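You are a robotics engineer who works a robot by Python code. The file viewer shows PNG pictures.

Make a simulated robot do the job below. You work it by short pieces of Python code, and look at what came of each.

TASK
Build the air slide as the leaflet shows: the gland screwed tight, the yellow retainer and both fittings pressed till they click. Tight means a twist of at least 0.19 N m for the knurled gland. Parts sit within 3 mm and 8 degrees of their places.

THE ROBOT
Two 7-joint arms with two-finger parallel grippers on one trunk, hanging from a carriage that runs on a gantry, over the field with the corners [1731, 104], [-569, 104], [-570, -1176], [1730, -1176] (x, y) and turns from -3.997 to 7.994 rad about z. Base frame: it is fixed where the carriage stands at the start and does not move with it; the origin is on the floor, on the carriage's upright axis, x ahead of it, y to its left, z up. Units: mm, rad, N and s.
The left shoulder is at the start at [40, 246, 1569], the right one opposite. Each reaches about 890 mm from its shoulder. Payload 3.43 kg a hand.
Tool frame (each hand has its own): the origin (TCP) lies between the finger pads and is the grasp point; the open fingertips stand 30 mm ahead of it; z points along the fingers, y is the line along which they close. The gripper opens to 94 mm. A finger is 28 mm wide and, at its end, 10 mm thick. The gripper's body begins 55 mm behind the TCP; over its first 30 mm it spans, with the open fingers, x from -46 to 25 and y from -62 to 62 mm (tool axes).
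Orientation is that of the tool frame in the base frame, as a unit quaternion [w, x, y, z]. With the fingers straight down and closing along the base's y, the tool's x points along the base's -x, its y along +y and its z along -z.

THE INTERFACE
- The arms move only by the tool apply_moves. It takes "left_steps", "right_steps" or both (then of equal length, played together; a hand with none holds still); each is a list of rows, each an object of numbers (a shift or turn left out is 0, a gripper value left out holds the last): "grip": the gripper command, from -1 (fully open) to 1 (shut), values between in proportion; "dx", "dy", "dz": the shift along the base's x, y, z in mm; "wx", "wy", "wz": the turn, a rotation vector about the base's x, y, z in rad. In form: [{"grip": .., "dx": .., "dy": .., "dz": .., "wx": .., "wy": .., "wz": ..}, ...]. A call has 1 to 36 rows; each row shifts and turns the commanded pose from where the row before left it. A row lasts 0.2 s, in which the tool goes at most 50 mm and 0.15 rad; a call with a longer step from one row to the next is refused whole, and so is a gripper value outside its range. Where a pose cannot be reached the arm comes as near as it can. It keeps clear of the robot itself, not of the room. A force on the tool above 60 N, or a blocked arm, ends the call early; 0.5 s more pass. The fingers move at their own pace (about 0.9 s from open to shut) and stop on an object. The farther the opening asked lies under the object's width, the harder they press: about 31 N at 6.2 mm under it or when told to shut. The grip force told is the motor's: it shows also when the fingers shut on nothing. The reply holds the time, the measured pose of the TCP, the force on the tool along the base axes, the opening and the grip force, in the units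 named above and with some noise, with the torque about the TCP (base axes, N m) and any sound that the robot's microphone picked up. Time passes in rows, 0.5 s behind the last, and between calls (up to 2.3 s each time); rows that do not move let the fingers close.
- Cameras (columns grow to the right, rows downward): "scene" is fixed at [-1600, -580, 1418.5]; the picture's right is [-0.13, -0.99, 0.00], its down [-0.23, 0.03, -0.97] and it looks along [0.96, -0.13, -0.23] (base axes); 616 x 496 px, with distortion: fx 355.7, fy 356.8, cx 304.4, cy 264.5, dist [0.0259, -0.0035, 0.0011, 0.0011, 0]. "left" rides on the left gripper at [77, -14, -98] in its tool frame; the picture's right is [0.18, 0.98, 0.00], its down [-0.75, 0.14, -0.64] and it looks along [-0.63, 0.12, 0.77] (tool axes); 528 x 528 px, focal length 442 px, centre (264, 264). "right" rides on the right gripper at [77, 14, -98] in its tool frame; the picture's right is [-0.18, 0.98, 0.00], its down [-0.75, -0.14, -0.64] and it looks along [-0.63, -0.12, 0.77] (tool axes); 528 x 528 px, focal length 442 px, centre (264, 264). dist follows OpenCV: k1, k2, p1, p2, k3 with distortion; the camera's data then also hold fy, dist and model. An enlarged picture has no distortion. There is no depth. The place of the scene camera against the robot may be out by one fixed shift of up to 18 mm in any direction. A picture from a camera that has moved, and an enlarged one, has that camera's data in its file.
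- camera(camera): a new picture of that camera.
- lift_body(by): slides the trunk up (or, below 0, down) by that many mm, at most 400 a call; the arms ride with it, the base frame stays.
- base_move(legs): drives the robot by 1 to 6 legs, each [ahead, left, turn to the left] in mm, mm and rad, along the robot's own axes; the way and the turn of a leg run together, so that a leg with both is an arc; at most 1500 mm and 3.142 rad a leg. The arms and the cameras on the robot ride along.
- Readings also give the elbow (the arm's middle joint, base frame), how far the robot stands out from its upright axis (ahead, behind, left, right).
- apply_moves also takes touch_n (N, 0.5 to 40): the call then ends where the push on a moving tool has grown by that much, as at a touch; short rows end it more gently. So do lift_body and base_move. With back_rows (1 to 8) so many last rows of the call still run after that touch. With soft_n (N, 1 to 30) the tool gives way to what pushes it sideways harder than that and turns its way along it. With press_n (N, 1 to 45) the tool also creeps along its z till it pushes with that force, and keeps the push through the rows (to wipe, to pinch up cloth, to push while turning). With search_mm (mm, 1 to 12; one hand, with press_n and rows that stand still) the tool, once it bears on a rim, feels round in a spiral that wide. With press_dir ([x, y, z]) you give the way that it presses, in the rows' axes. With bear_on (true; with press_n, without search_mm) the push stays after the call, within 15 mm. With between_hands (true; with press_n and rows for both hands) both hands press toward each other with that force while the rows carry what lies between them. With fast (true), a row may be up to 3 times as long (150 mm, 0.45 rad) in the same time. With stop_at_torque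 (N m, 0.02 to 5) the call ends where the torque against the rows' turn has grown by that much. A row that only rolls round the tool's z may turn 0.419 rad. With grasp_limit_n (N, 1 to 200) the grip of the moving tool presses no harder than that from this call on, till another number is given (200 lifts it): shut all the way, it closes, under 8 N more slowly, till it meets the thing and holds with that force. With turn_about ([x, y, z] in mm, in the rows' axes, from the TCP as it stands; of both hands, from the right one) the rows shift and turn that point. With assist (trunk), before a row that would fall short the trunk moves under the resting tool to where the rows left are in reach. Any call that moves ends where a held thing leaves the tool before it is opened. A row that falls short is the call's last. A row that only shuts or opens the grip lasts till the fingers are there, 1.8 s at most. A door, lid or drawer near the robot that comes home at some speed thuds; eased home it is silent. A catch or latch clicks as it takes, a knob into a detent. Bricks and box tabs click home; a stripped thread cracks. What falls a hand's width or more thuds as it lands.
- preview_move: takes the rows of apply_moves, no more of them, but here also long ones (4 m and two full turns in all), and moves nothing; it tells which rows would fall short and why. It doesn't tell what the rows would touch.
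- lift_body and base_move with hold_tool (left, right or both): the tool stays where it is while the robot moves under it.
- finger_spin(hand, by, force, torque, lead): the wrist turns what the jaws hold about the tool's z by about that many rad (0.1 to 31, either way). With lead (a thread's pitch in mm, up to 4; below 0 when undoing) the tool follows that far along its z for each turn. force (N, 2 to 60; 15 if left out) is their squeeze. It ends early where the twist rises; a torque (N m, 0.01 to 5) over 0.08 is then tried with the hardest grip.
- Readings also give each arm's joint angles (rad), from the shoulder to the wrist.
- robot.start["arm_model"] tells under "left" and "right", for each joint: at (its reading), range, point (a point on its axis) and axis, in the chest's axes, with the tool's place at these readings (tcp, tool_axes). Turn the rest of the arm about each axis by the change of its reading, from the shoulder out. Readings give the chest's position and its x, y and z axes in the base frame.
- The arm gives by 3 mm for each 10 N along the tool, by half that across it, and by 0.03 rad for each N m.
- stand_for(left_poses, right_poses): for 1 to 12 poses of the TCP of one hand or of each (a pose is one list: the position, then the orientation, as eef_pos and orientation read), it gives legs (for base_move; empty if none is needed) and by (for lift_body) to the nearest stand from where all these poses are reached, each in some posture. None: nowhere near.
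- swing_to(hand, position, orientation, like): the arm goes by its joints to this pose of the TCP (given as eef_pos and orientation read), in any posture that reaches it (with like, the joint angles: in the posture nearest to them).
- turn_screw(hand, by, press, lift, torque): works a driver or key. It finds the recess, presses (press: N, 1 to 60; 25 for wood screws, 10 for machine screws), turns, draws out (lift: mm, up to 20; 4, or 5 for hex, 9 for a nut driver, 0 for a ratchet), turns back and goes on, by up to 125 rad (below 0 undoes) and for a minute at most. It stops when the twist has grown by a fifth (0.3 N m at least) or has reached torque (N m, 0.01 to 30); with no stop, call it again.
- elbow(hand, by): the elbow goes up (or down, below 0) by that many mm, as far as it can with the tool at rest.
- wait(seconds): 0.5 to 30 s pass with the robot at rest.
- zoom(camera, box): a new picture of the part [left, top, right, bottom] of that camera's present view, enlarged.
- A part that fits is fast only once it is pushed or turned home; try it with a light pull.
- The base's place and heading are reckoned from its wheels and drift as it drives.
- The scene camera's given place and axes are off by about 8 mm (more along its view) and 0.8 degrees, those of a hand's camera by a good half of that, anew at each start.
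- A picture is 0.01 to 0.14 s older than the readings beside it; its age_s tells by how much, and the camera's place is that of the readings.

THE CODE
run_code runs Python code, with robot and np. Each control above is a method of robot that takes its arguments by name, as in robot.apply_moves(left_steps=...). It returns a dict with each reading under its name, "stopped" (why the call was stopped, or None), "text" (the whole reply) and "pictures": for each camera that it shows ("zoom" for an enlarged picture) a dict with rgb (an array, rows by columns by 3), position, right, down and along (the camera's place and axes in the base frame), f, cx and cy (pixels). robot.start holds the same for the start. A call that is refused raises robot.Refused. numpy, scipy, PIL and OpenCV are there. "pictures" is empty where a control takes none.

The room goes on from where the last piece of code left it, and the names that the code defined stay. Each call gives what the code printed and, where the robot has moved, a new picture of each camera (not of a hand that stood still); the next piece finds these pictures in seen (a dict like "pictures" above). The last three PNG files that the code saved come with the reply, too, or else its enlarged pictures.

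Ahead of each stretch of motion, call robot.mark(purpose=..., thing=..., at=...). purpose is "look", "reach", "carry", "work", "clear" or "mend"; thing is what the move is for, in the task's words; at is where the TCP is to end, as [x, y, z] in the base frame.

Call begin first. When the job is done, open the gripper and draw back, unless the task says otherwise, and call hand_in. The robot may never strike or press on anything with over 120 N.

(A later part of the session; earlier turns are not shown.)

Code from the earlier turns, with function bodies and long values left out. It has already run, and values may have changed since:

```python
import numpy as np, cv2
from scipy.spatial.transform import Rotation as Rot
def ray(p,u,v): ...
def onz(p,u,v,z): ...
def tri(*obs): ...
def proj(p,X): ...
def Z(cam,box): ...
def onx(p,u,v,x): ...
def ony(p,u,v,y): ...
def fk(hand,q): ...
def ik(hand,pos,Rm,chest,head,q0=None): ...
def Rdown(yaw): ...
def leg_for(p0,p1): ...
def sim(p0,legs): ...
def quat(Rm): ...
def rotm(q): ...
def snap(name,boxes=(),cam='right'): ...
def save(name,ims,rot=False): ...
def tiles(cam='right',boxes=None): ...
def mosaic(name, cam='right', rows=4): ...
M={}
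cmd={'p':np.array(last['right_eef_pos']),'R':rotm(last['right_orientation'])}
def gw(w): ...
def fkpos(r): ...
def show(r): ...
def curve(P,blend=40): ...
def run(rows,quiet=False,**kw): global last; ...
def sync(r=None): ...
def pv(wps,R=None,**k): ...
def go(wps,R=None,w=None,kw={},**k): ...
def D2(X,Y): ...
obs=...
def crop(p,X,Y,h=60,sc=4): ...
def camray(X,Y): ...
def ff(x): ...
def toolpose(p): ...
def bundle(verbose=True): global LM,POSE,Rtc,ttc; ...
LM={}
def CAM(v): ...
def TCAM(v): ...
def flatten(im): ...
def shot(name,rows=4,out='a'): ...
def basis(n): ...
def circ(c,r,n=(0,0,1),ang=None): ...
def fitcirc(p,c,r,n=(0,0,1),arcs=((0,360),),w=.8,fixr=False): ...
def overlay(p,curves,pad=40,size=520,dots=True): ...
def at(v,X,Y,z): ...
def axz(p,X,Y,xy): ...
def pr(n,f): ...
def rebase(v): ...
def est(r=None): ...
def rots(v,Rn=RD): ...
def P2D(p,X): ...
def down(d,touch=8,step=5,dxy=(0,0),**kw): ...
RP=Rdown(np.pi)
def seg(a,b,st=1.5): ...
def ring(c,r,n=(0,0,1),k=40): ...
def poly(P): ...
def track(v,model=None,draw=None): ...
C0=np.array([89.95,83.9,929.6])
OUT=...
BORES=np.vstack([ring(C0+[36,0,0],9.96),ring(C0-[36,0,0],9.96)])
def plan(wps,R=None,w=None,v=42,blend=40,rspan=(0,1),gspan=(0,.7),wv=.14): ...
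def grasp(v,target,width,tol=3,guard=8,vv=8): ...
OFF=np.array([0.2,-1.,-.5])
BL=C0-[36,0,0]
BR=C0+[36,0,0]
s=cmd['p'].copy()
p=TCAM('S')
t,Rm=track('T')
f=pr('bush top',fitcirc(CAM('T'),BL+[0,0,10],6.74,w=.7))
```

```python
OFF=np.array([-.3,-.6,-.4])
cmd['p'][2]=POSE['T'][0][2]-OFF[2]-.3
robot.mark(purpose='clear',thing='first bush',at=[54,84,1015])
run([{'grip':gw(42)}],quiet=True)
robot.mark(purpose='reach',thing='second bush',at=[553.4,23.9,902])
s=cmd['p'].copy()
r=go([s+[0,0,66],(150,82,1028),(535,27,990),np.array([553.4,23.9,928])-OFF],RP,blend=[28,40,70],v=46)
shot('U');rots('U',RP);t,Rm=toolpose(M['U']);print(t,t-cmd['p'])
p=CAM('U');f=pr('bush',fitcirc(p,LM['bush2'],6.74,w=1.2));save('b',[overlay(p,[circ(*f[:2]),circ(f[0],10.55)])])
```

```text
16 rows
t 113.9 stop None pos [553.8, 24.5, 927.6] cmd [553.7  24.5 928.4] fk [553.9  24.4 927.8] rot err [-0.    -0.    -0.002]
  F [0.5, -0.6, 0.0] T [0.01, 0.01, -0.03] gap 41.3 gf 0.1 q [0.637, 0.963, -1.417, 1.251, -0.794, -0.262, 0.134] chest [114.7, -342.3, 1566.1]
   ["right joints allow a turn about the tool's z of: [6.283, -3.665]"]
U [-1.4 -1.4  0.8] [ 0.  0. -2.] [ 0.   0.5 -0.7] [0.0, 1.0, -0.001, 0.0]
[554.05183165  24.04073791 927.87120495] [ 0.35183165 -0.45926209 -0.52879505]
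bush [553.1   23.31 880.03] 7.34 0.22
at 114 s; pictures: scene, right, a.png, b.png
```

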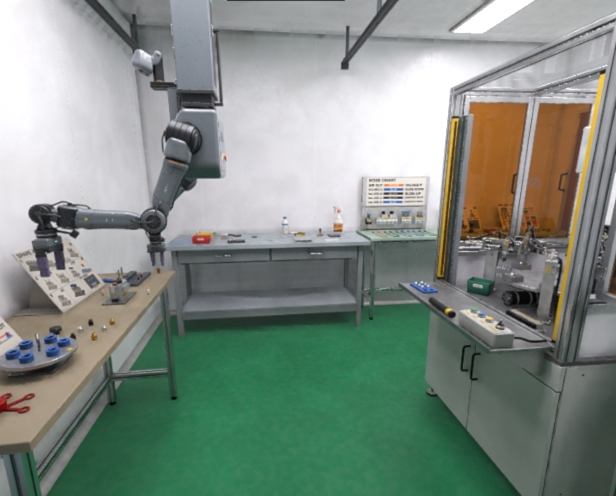

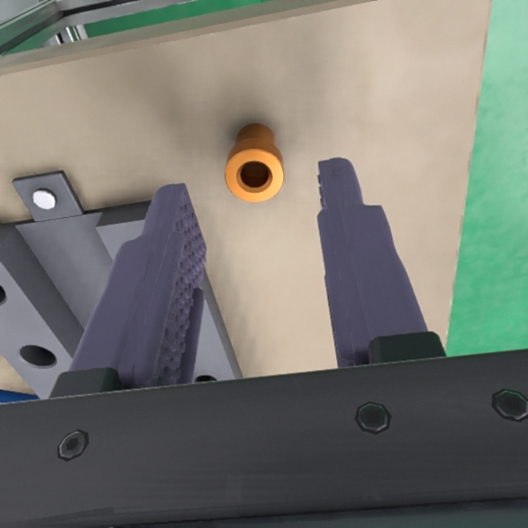

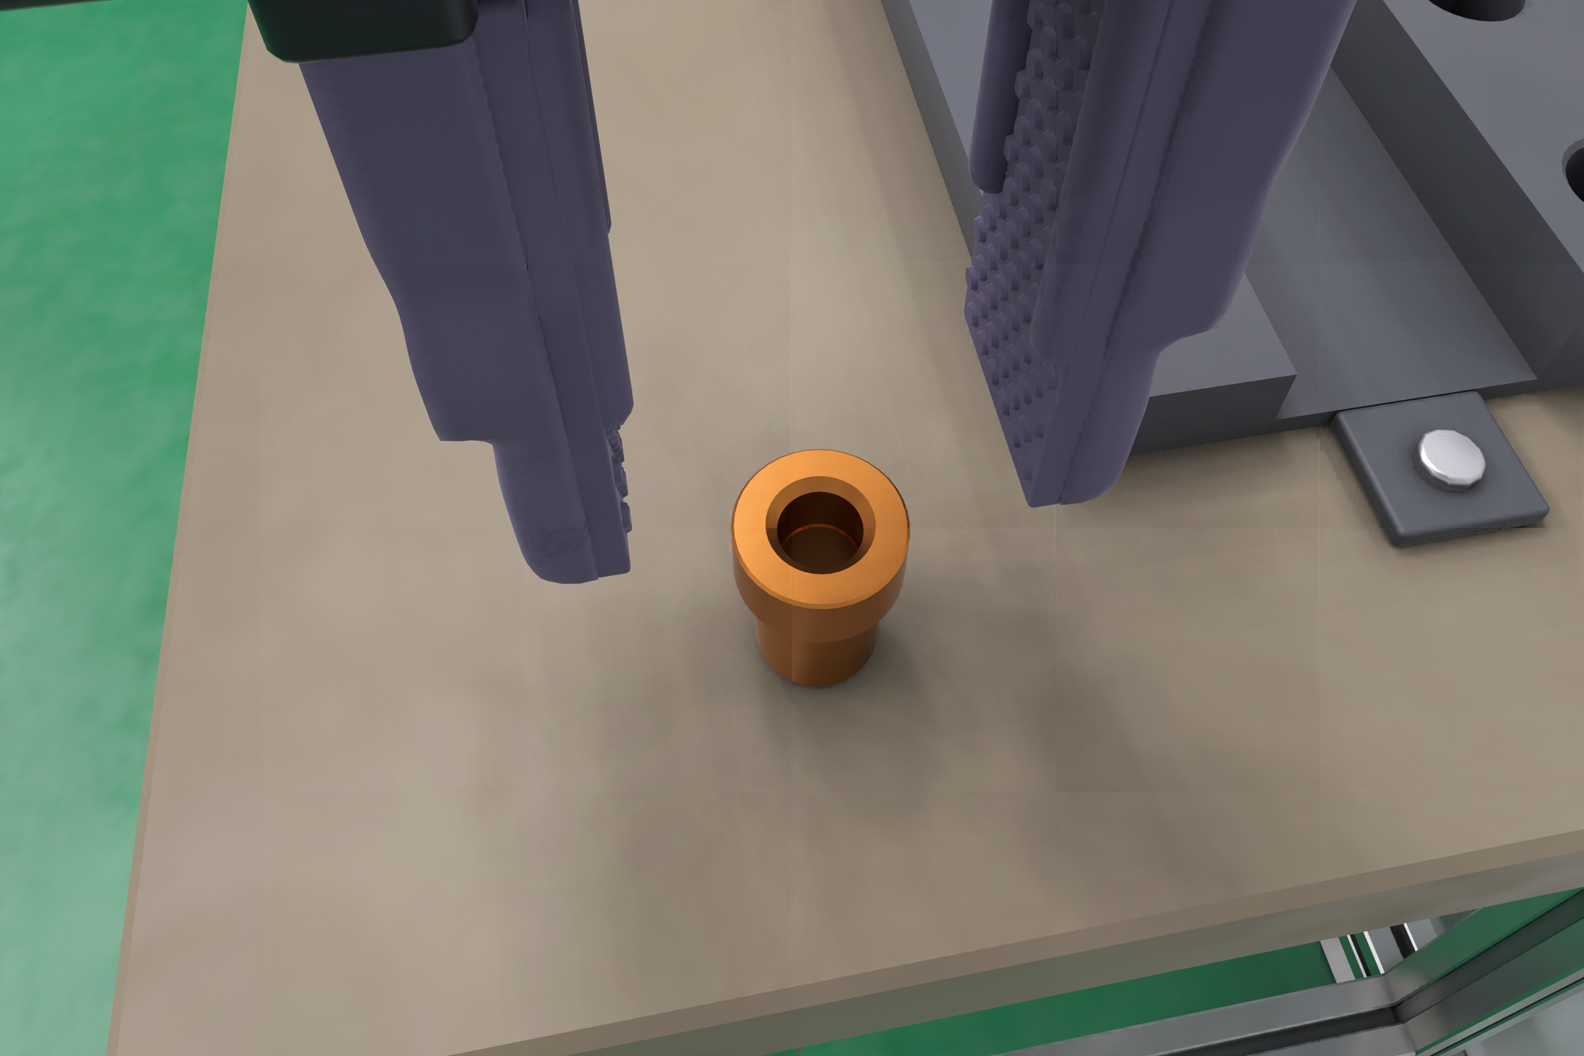

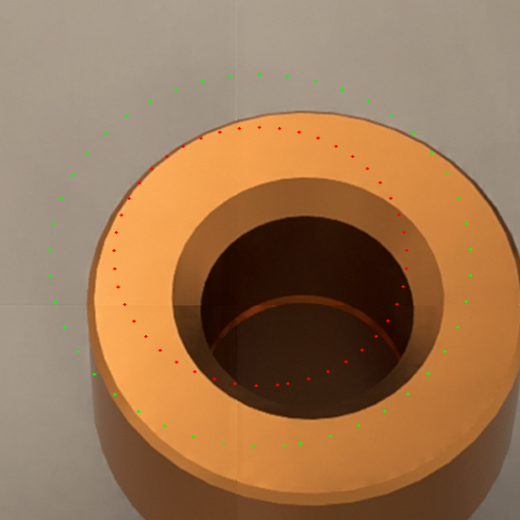

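```python
p=CAM('U');f=pr('bush',fitcirc(p,at('U',820,524,880),6.74,w=.5));assert abs(f[1]-6.74)<.1
grasp('U',(*f[0][:2],902),22)
robot.mark(purpose='carry',thing='second bush',at=[126,83.9,961.6])
s=cmd['p'].copy()
r=go([s+[0,0,55],(200,78,1008),BR+[0.3,0,62]-OFF],blend=[45,60],v=46)
shot('V');t,Rm=track('V');save('b',[Z('scene',[95,255,145,295])])
p=TCAM('V');f=pr('bush in tool',fitcirc(p,(0,0,22),6.74,w=1));save('c',[overlay(p,[circ(*f[:2]),circ(f[0]+[0,0,10],11),circ(f[0]+[0,0,29],8.5)])])
print('need',BR-(t+Rm@(f[0]+[0,0,30])))
```

```text
bush [555.84  25.2  880.  ] 6.74 0.001
7 rows
t 115.6 stop None pos [555.6, 23.7, 903.1] cmd [555.5  25.7 902.5] fk [555.2  25.2 903. ] rot err [-0.002  0.    -0.002]
  F [0.1, 0.2, -0.6] T [-0.03, 0.01, 0.01] gap 41.3 gf 0.1 q [0.62, 0.899, -1.429, 1.138, -0.754, -0.232, 0.089] chest [114.6, -342.3, 1566.1]
   ["right joints allow a turn about the tool's z of: [6.283, -3.665]"]
t 116.6 stop None pos [555.6, 23.6, 903.1] cmd [555.5  25.7 902.5] fk [555.1  25.4 903.5] rot err [-0.002  0.    -0.002]
  F [-0.1, -0.2, 0.2] T [-0.01, 0.01, 0.04] gap 20.6 gf 30.6 q [0.62, 0.899, -1.429, 1.138, -0.754, -0.232, 0.089] chest [114.5, -342.1, 1566.6]
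   ['right_mean force: [0.01, 0.06, 0.42]', "right joints allow a turn about the tool's z of: [6.283, -3.665]"]
14 rows
t 119.7 stop None pos [126.6, 83.2, 994.2] cmd [126.6  84.5 992. ] fk [126.1  83.1 993.9] rot err [-0.002  0.     0.   ]
  F [-0.4, 0.1, -0.6] T [0.0, 0.04, 0.0] gap 20.6 gf 30.9 q [0.831, 0.117, -1.4, 1.082, -1.222, -0.661, 0.775] chest [114.5, -342.2, 1567.1]
   ["right joints allow a turn about the tool's z of: [4.363, -4.538]"]
track V [124.95  82.56 993.32] d [-1.44 -0.28 -0.91] [-0.2 -0.   0.7] n 139 / 158 minus cmd [-1.6  -1.94  1.32] rot [-1.7 -1.1  1.6]
bush in tool [ 1.06  0.25 22.  ] 6.71 0.002
need [ -0.11042679   1.68215578 -11.7228622 ]
at 120 s; pictures: scene, right, a.png, b.png, c.png
```

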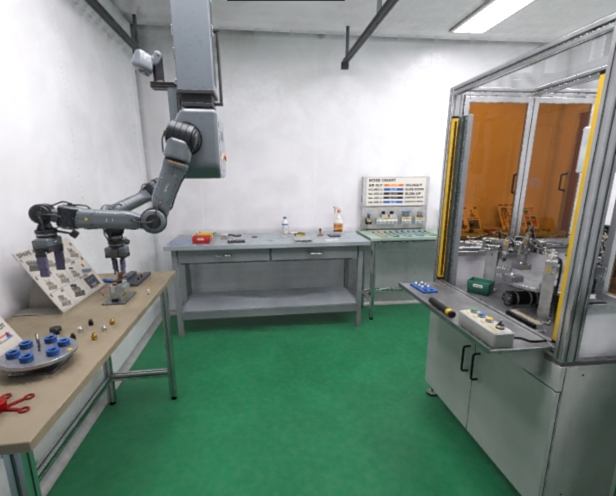

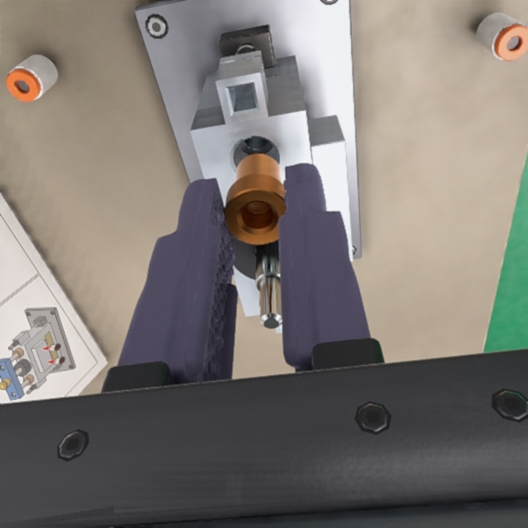

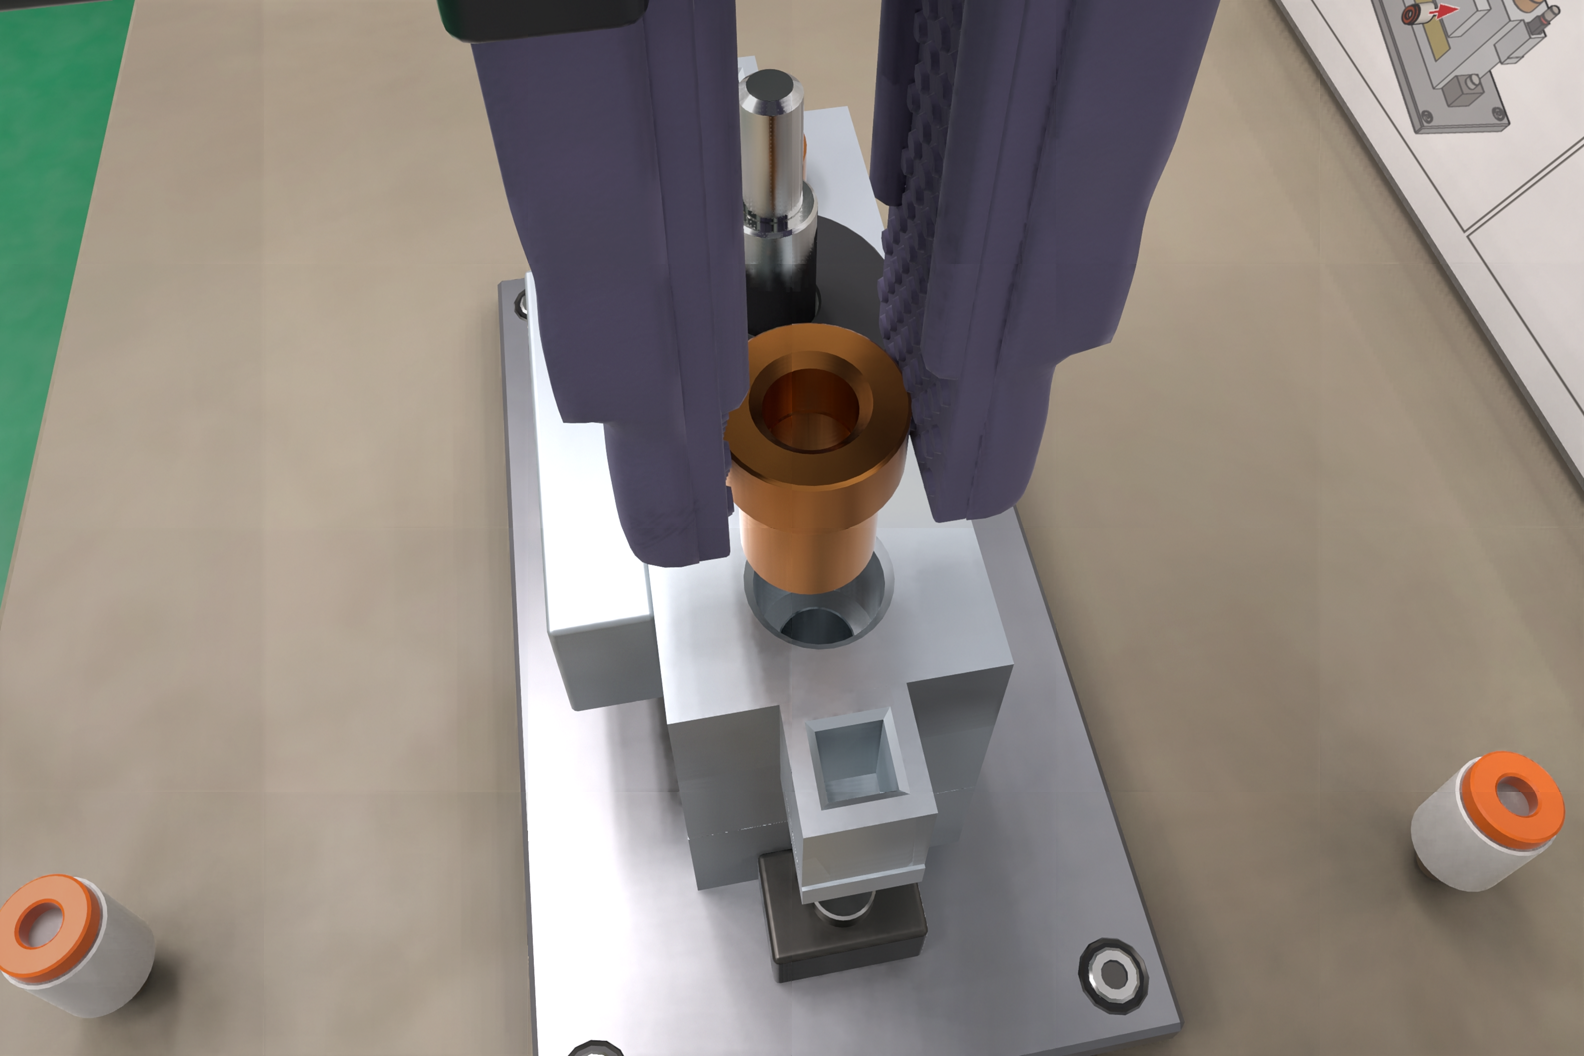

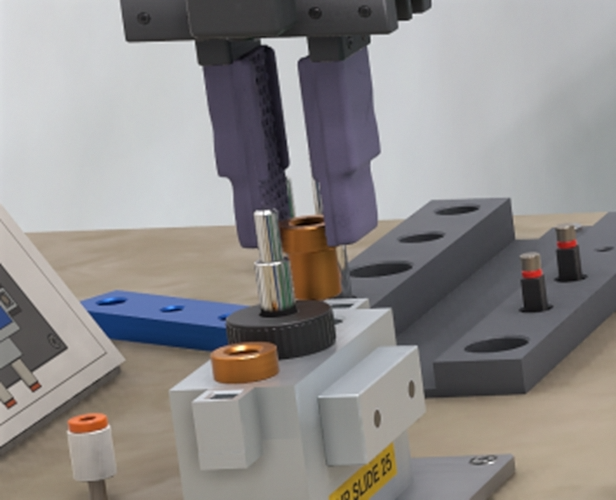

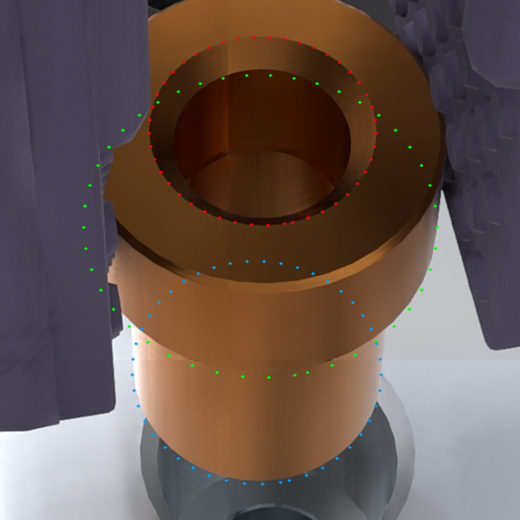

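```python
r=down(33,dxy=(-0.4,0.9),touch=7,step=4)
shot('W');t,Rm=track('W');save('b',[Z('scene',[100,262,140,294])])
f=pr('bush top',fitcirc(CAM('W'),BR+[0,0,10],6.74,w=.7))
for n in('fit1','fit2'):
    px={'fit1':(40,924),'fit2':(1516,796)}[n];print(n,tri((CAM('V'),*D2(*px)),*[(CAM(v),*D2(*obs[v][n])) for v in obs if n in obs[v]]))
for v in 'BC':
    for n in('rod1','rod2'):
        pr(v+n,fitcirc(CAM(v),LM[n],3.8,w=.4))
print(at('B',852,525,875),at('B',1015,498,875))
save('c',[overlay(CAM(v),[circ(LM[n]-[0,0,1.2],5),circ([*LM[n][:2],875],5)]) for v,n in(('B','rod1'),('B','rod2'),('A','rod2'))])
```

```text
t 121.2 stop stopped in row 5 (right hand): the force on the tool changed by as much as was asked; the commanded pose now lies on the row's line, as far along as the tool got pos [125.8, 84.7, 980.3] cmd [126.2  85.4 959. ] fk [126.1  85.6 981.9] rot err [-0.002  0.    -0.002]
  F [-0.9, -0.1, 0.1] T [-0.01, 0.02, -0.01] gap 20.6 gf 30.7 q [0.824, 0.103, -1.412, 1.033, -1.178, -0.649, 0.73] chest [114.5, -342.2, 1567.1]
   ["right joints allow a turn about the tool's z of: [4.363, -4.538]", "stopped in row 5 (right hand): the force on the tool changed by as much as was asked; the commanded pose now lies on the row's line, as far along as the tool got"]
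  est [125.98  85.33 981.38]
track W [125.2   84.63 980.91] d [-0.69 -0.1  -0.07] [0.1 0.3 0.8] n 122 / 143 minus cmd [-0.95 -0.77 21.91] rot [-1.8 -0.5  0.4]
bush top [126.18  84.39 939.6 ] 6.74 0.185
fit1 (array([137.19769668, -30.62291339, 884.60428495]), [0.07, 0.07])
fit2 (array([157.71448303, 186.67303107, 884.24404163]), [0.27, 0.3, 0.09, 0.16, 0.13])
Brod1 [309.96 161.93 943.78] 3.82 0.017
Brod2 [359.97 162.   943.66] 3.82 0.017
Crod1 [309.94 162.01 943.78] 3.82 0.016
Crod2 [359.95 162.07 943.66] 3.82 0.018
[309.92489332 161.29044158 875.        ] [360.097869   161.38251621 875.        ]
at 121 s; pictures: scene, right, a.png, b.png, c.png
```

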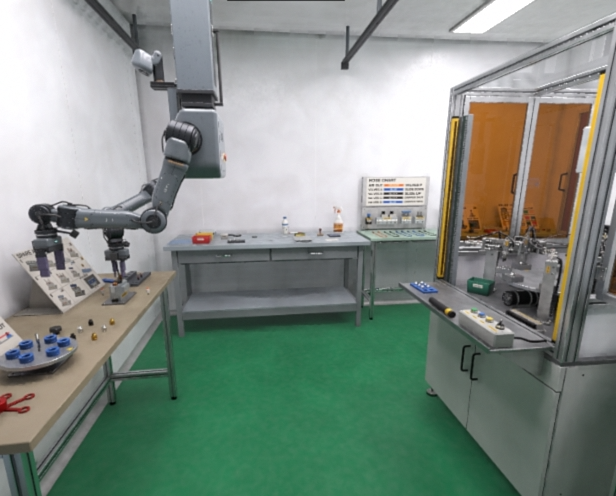

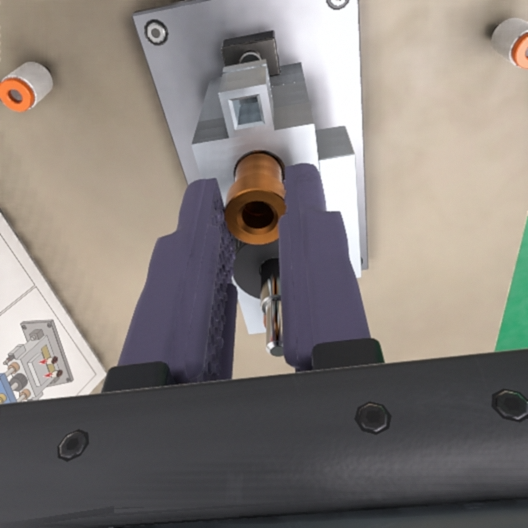

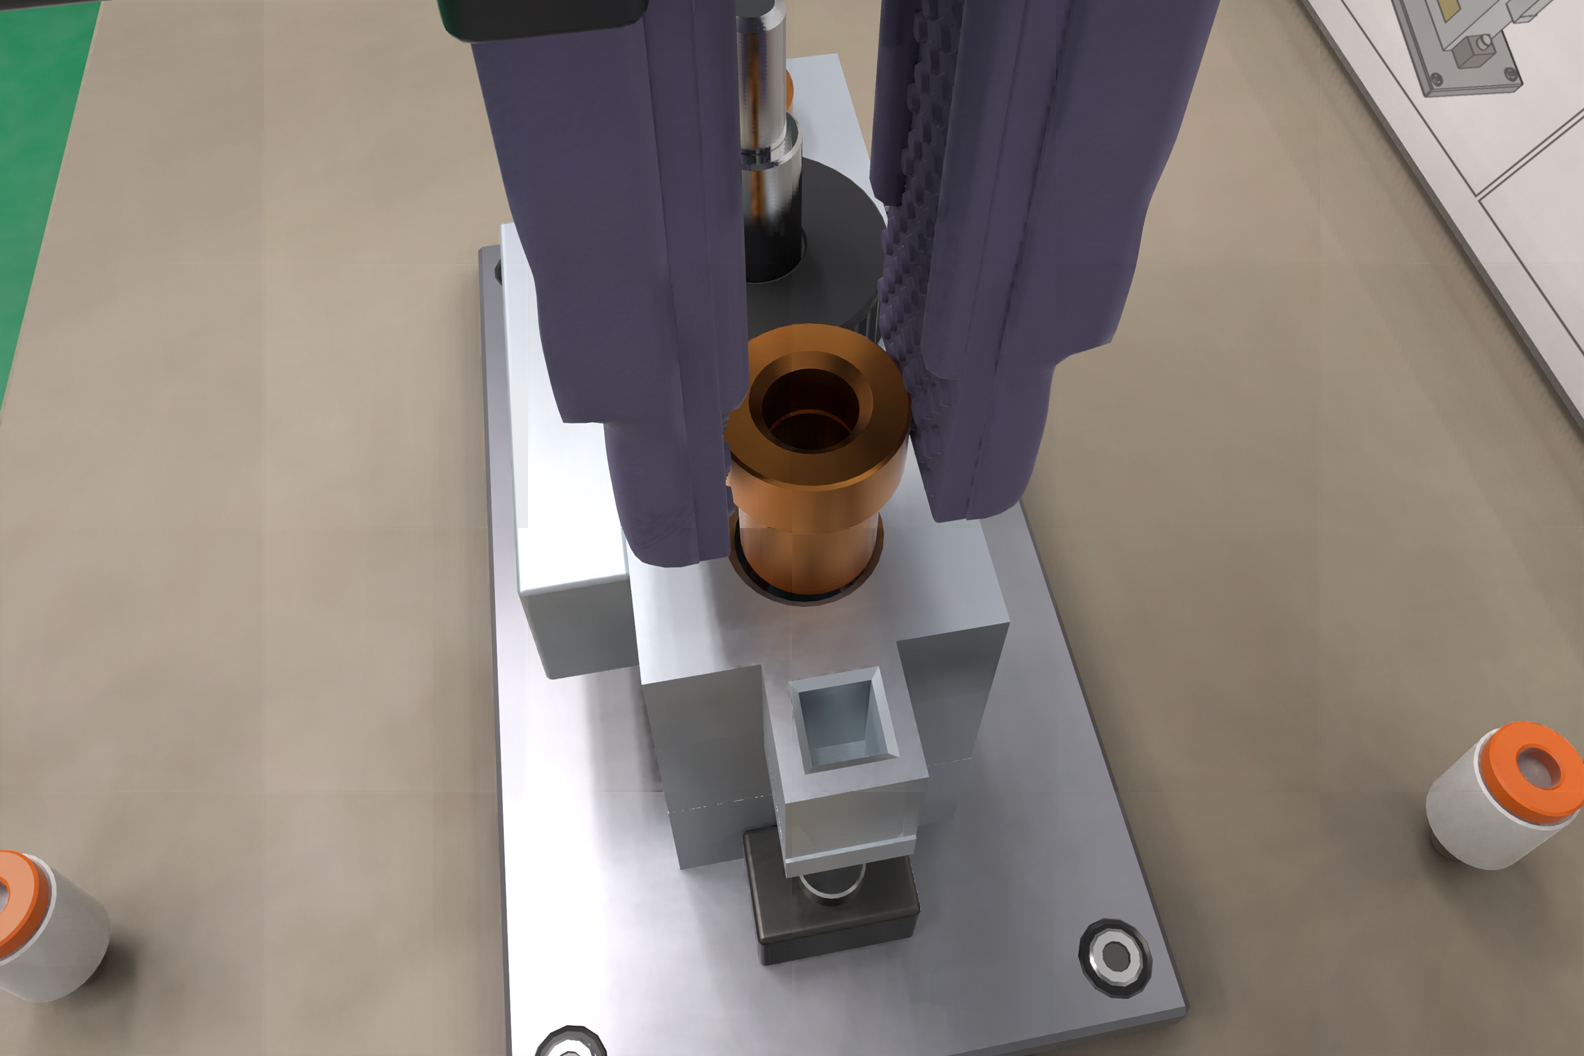

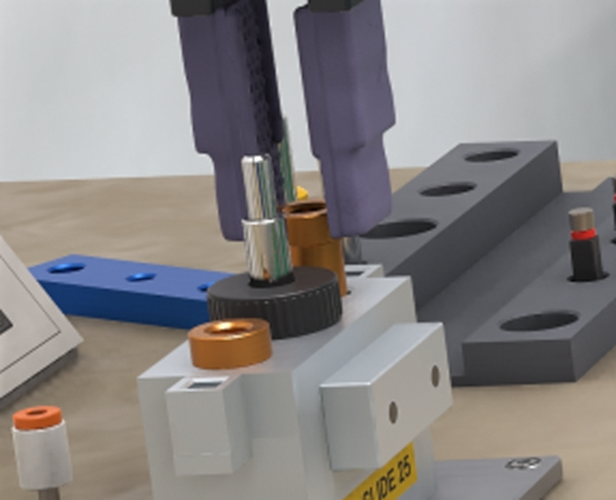

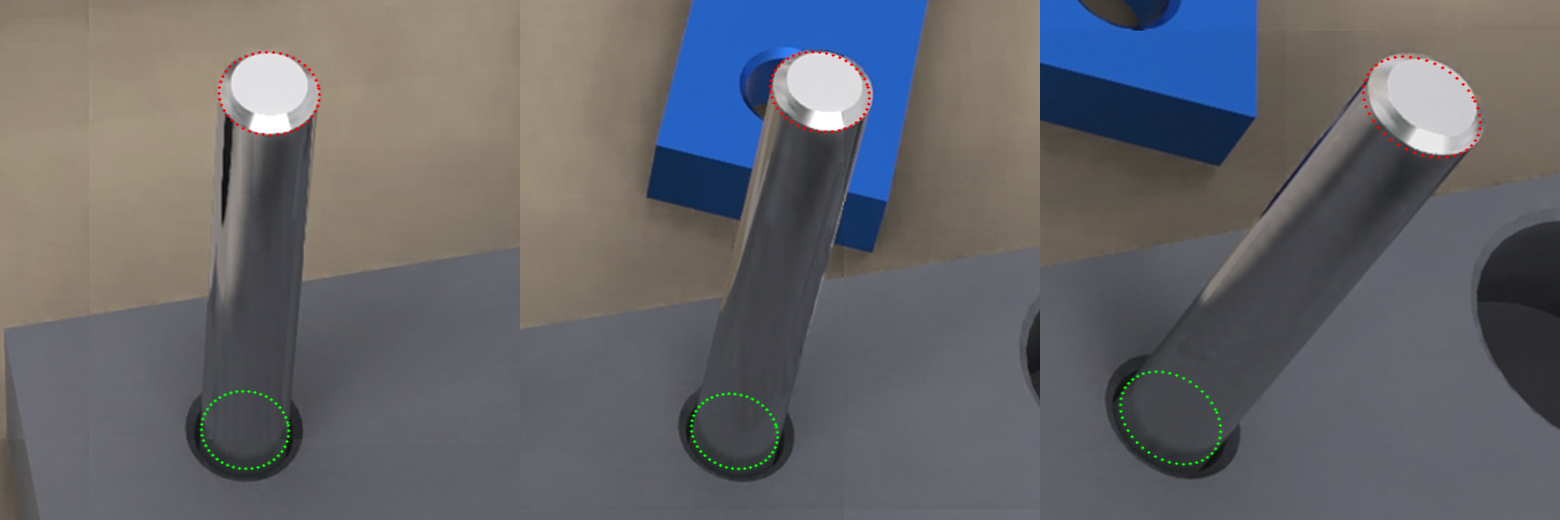

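```python
cmd['p'][2]=981.3
r=run([dict(dy=-.55,dx=-.1)]+[dict(dz=-z) for z in(1,2,3,4,4,4,3,2)],touch_n=10)
shot('W2');t,Rm=track('W2');save('b',[Z('scene',[100,262,140,294])])
f=pr('bush top',fitcirc(CAM('W2'),BR+[0,0,10],6.74,w=.7))
```

```text
t 123.8 stop stopped in row 9 (right hand): the force on the tool changed by as much as was asked; the commanded pose now lies on the row's line, as far along as the tool got pos [125.3, 84.8, 962.2] cmd [126.   84.9 958.3] fk [126.6  84.9 963.4] rot err [-0.002  0.     0.   ]
  F [0.2, -1.2, 1.6] T [-0.01, -0.03, 0.01] gap 20.6 gf 31.2 q [0.808, 0.082, -1.431, 0.967, -1.119, -0.634, 0.675] chest [114.6, -342.1, 1567.0]
   ["right joints allow a turn about the tool's z of: [4.189, -4.363]", "stopped in row 9 (right hand): the force on the tool changed by as much as was asked; the commanded pose now lies on the row's line, as far along as the tool got"]
track W2 [125.1   84.13 962.52] d [-0.73 -0.16 -0.05] [0.  0.  0.5] n 71 / 88 minus cmd [-0.95 -0.72  4.22] rot [-2.1 -1.4  0.8]
bush top [125.56  83.97 939.6 ] 6.75 0.002
at 124 s; pictures: scene, right, a.png, b.png
```

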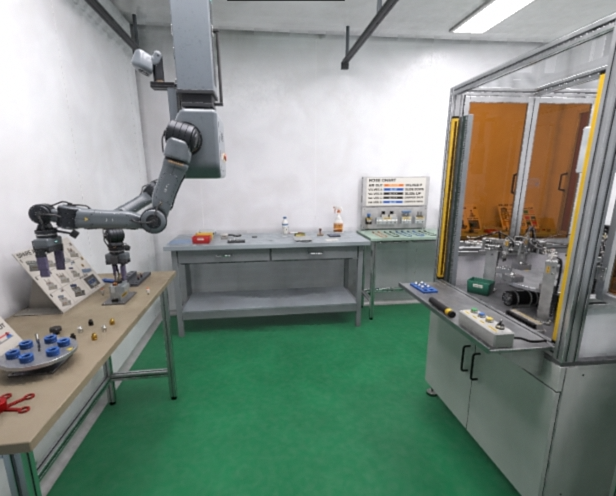

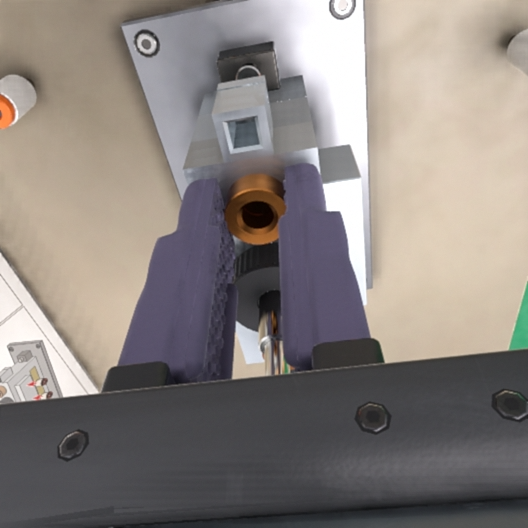

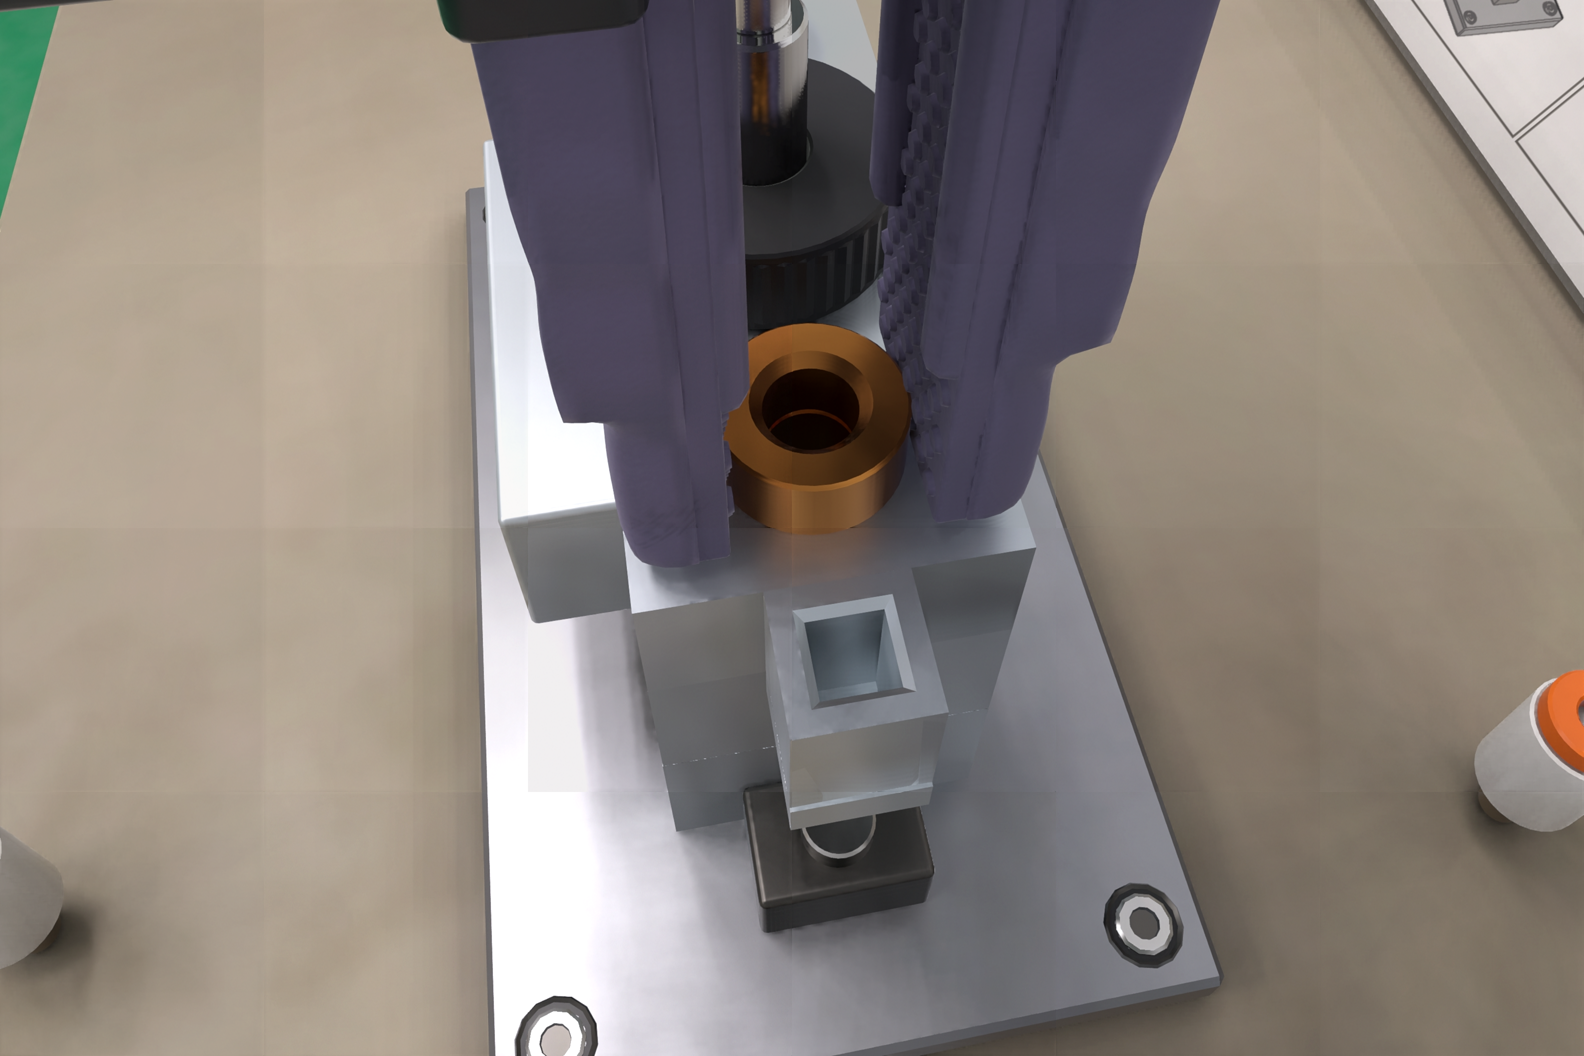

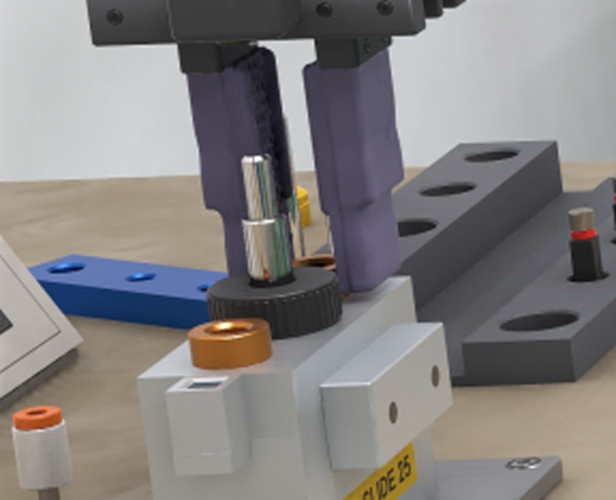

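```python
OFF=np.array([-.7,-.7,-.4])
cmd['p'][2]=POSE['W2'][0][2]-OFF[2]-.3
robot.mark(purpose='clear',thing='second bush',at=[126,84,1000])
run([{'grip':gw(34)}],quiet=True)
robot.mark(purpose='reach',thing='first guide rod',at=[310,162,952])
s=cmd['p'].copy()
r=go([s+[0,0,40],(290,160,1000),np.array([309.95,161.9,984])-OFF],RP,blend=[26,40],v=42)
shot('X');rots('X',RP);t,Rm=toolpose(M['X']);print(t,t-cmd['p'])
p=CAM('X');f=pr('rod',fitcirc(p,LM['rod1'],3.82,w=1));save('b',[overlay(p,[circ(*f[:2]),circ([*f[0][:2],875],5)])])
```

```text
9 rows
t 126.6 stop None pos [311.1, 163.6, 983.8] cmd [310.6 162.6 984.4] fk [309.6 163.1 983.8] rot err [-0.002  0.     0.   ]
  F [-0.6, 0.7, 0.0] T [0.02, 0.03, -0.02] gap 34.7 gf 0.0 q [0.885, 0.396, -1.351, 0.974, -1.129, -0.459, 0.396] chest [114.5, -342.1, 1567.1]
   ["right joints allow a turn about the tool's z of: [5.236, -4.014]"]
X [-4.2 -3.2  0.6] [-2.  0.  0.] [-3.5 -0.1  2.3] [0.001, 1.0, 0.0, 0.0]
[310.1262856  163.01443634 983.65857884] [-0.5237144   0.41443634 -0.74142116]
rod [310.94 162.25 943.78] 3.8 0.032
at 127 s; pictures: scene, right, a.png, b.png
```

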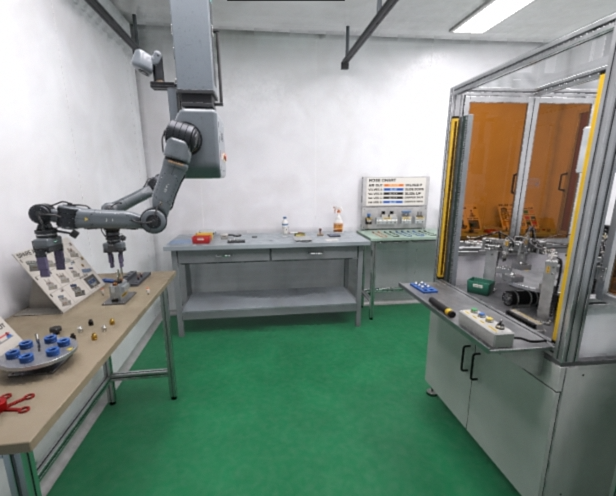

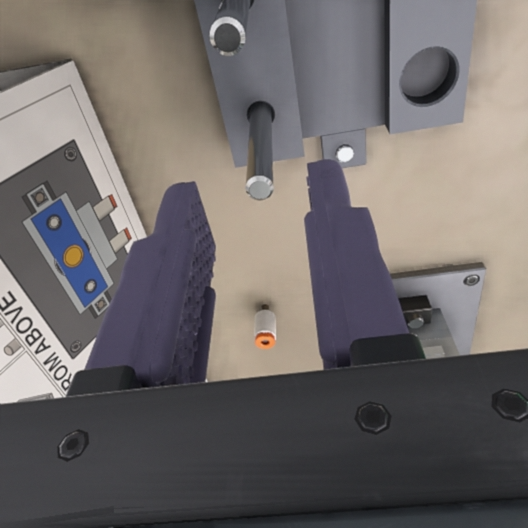

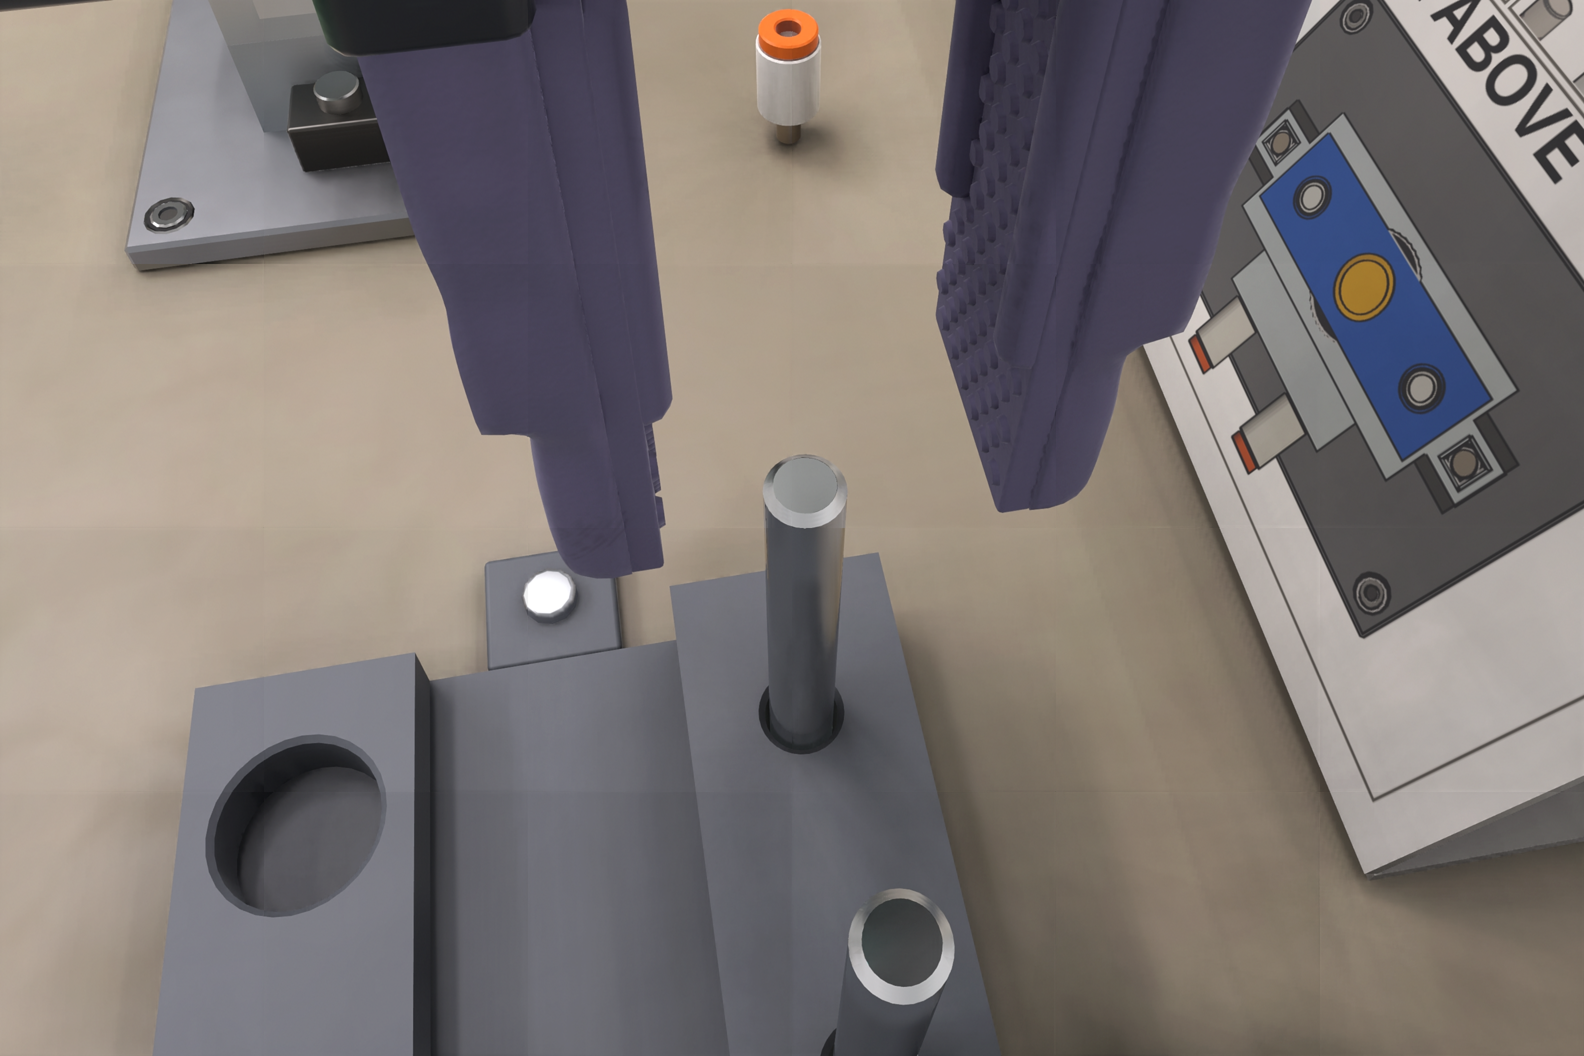

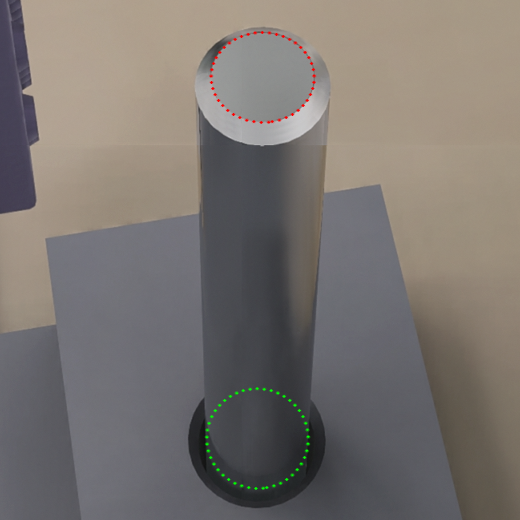

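```python
r=grasp('X',(f[0][0],f[0][1]+.3,951.7),10)
robot.mark(purpose='carry',thing='first guide rod',at=[54,83.9,983])
s=cmd['p'].copy()
r=go([s+[0,0,90],(62,128,1062),BL+[0,0,121]-OFF],blend=[55,40],v=40)
shot('Y');t,Rm=track('Y');save('b',[Z('scene',[90,245,150,293])])
p=TCAM('Y');f=pr('rod in tool',fitcirc(p,(0,0,8),3.82,w=.8));save('c',[overlay(p,[circ(*f[:2])]),overlay(p,[circ(f[0]+[0,0,88.8],5)])])
```

```text
7 rows
t 128.6 stop None pos [311.1, 161.9, 953.9] cmd [311.5 162.1 952.4] fk [310.6 162.4 954. ] rot err [-0.002  0.    -0.002]
  F [0.2, -0.6, 0.0] T [-0.02, -0.01, 0.0] gap 34.7 gf 0.0 q [0.86, 0.346, -1.375, 0.855, -1.047, -0.431, 0.321] chest [114.5, -342.1, 1567.1]
   ["right joints allow a turn about the tool's z of: [5.236, -4.014]"]
t 129.4 stop None pos [311.6, 162.1, 954.0] cmd [311.5 162.1 952.4] fk [311.4 162.4 954. ] rot err [-0.002  0.    -0.002]
  F [0.9, 0.4, 0.1] T [0.03, -0.01, 0.03] gap 8.6 gf 30.5 q [0.86, 0.347, -1.375, 0.855, -1.047, -0.431, 0.319] chest [114.5, -342.1, 1567.1]
   ['right_mean force: [0.03, 0.03, -0.16]', "right joints allow a turn about the tool's z of: [5.236, -4.014]"]
12 rows
t 132.3 stop None pos [54.1, 83.2, 1051.1] cmd [  54.6   84.6 1051. ] fk [  53.4   84.6 1051.2] rot err [-0.002  0.    -0.002]
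  F [1.1, 0.1, 0.4] T [0.04, 0.02, 0.0] gap 8.6 gf 30.7 q [0.915, -0.059, -1.372, 1.018, -1.372, -0.667, 0.935] chest [114.5, -342.1, 1566.4]
   ["right joints allow a turn about the tool's z of: [2.793, -4.712]"]
track Y [  53.23   83.32 1049.98] d [-0.3  -0.08 -0.76] [-0.1  0.2  0.2] n 107 / 126 minus cmd [-1.42 -1.28 -1.02] rot [-2.2 -0.8  0.2]
rod in tool [ 0.94 -0.46  8.  ] 3.66 0.132
at 132 s; pictures: scene, right, a.png, b.png, c.png
```

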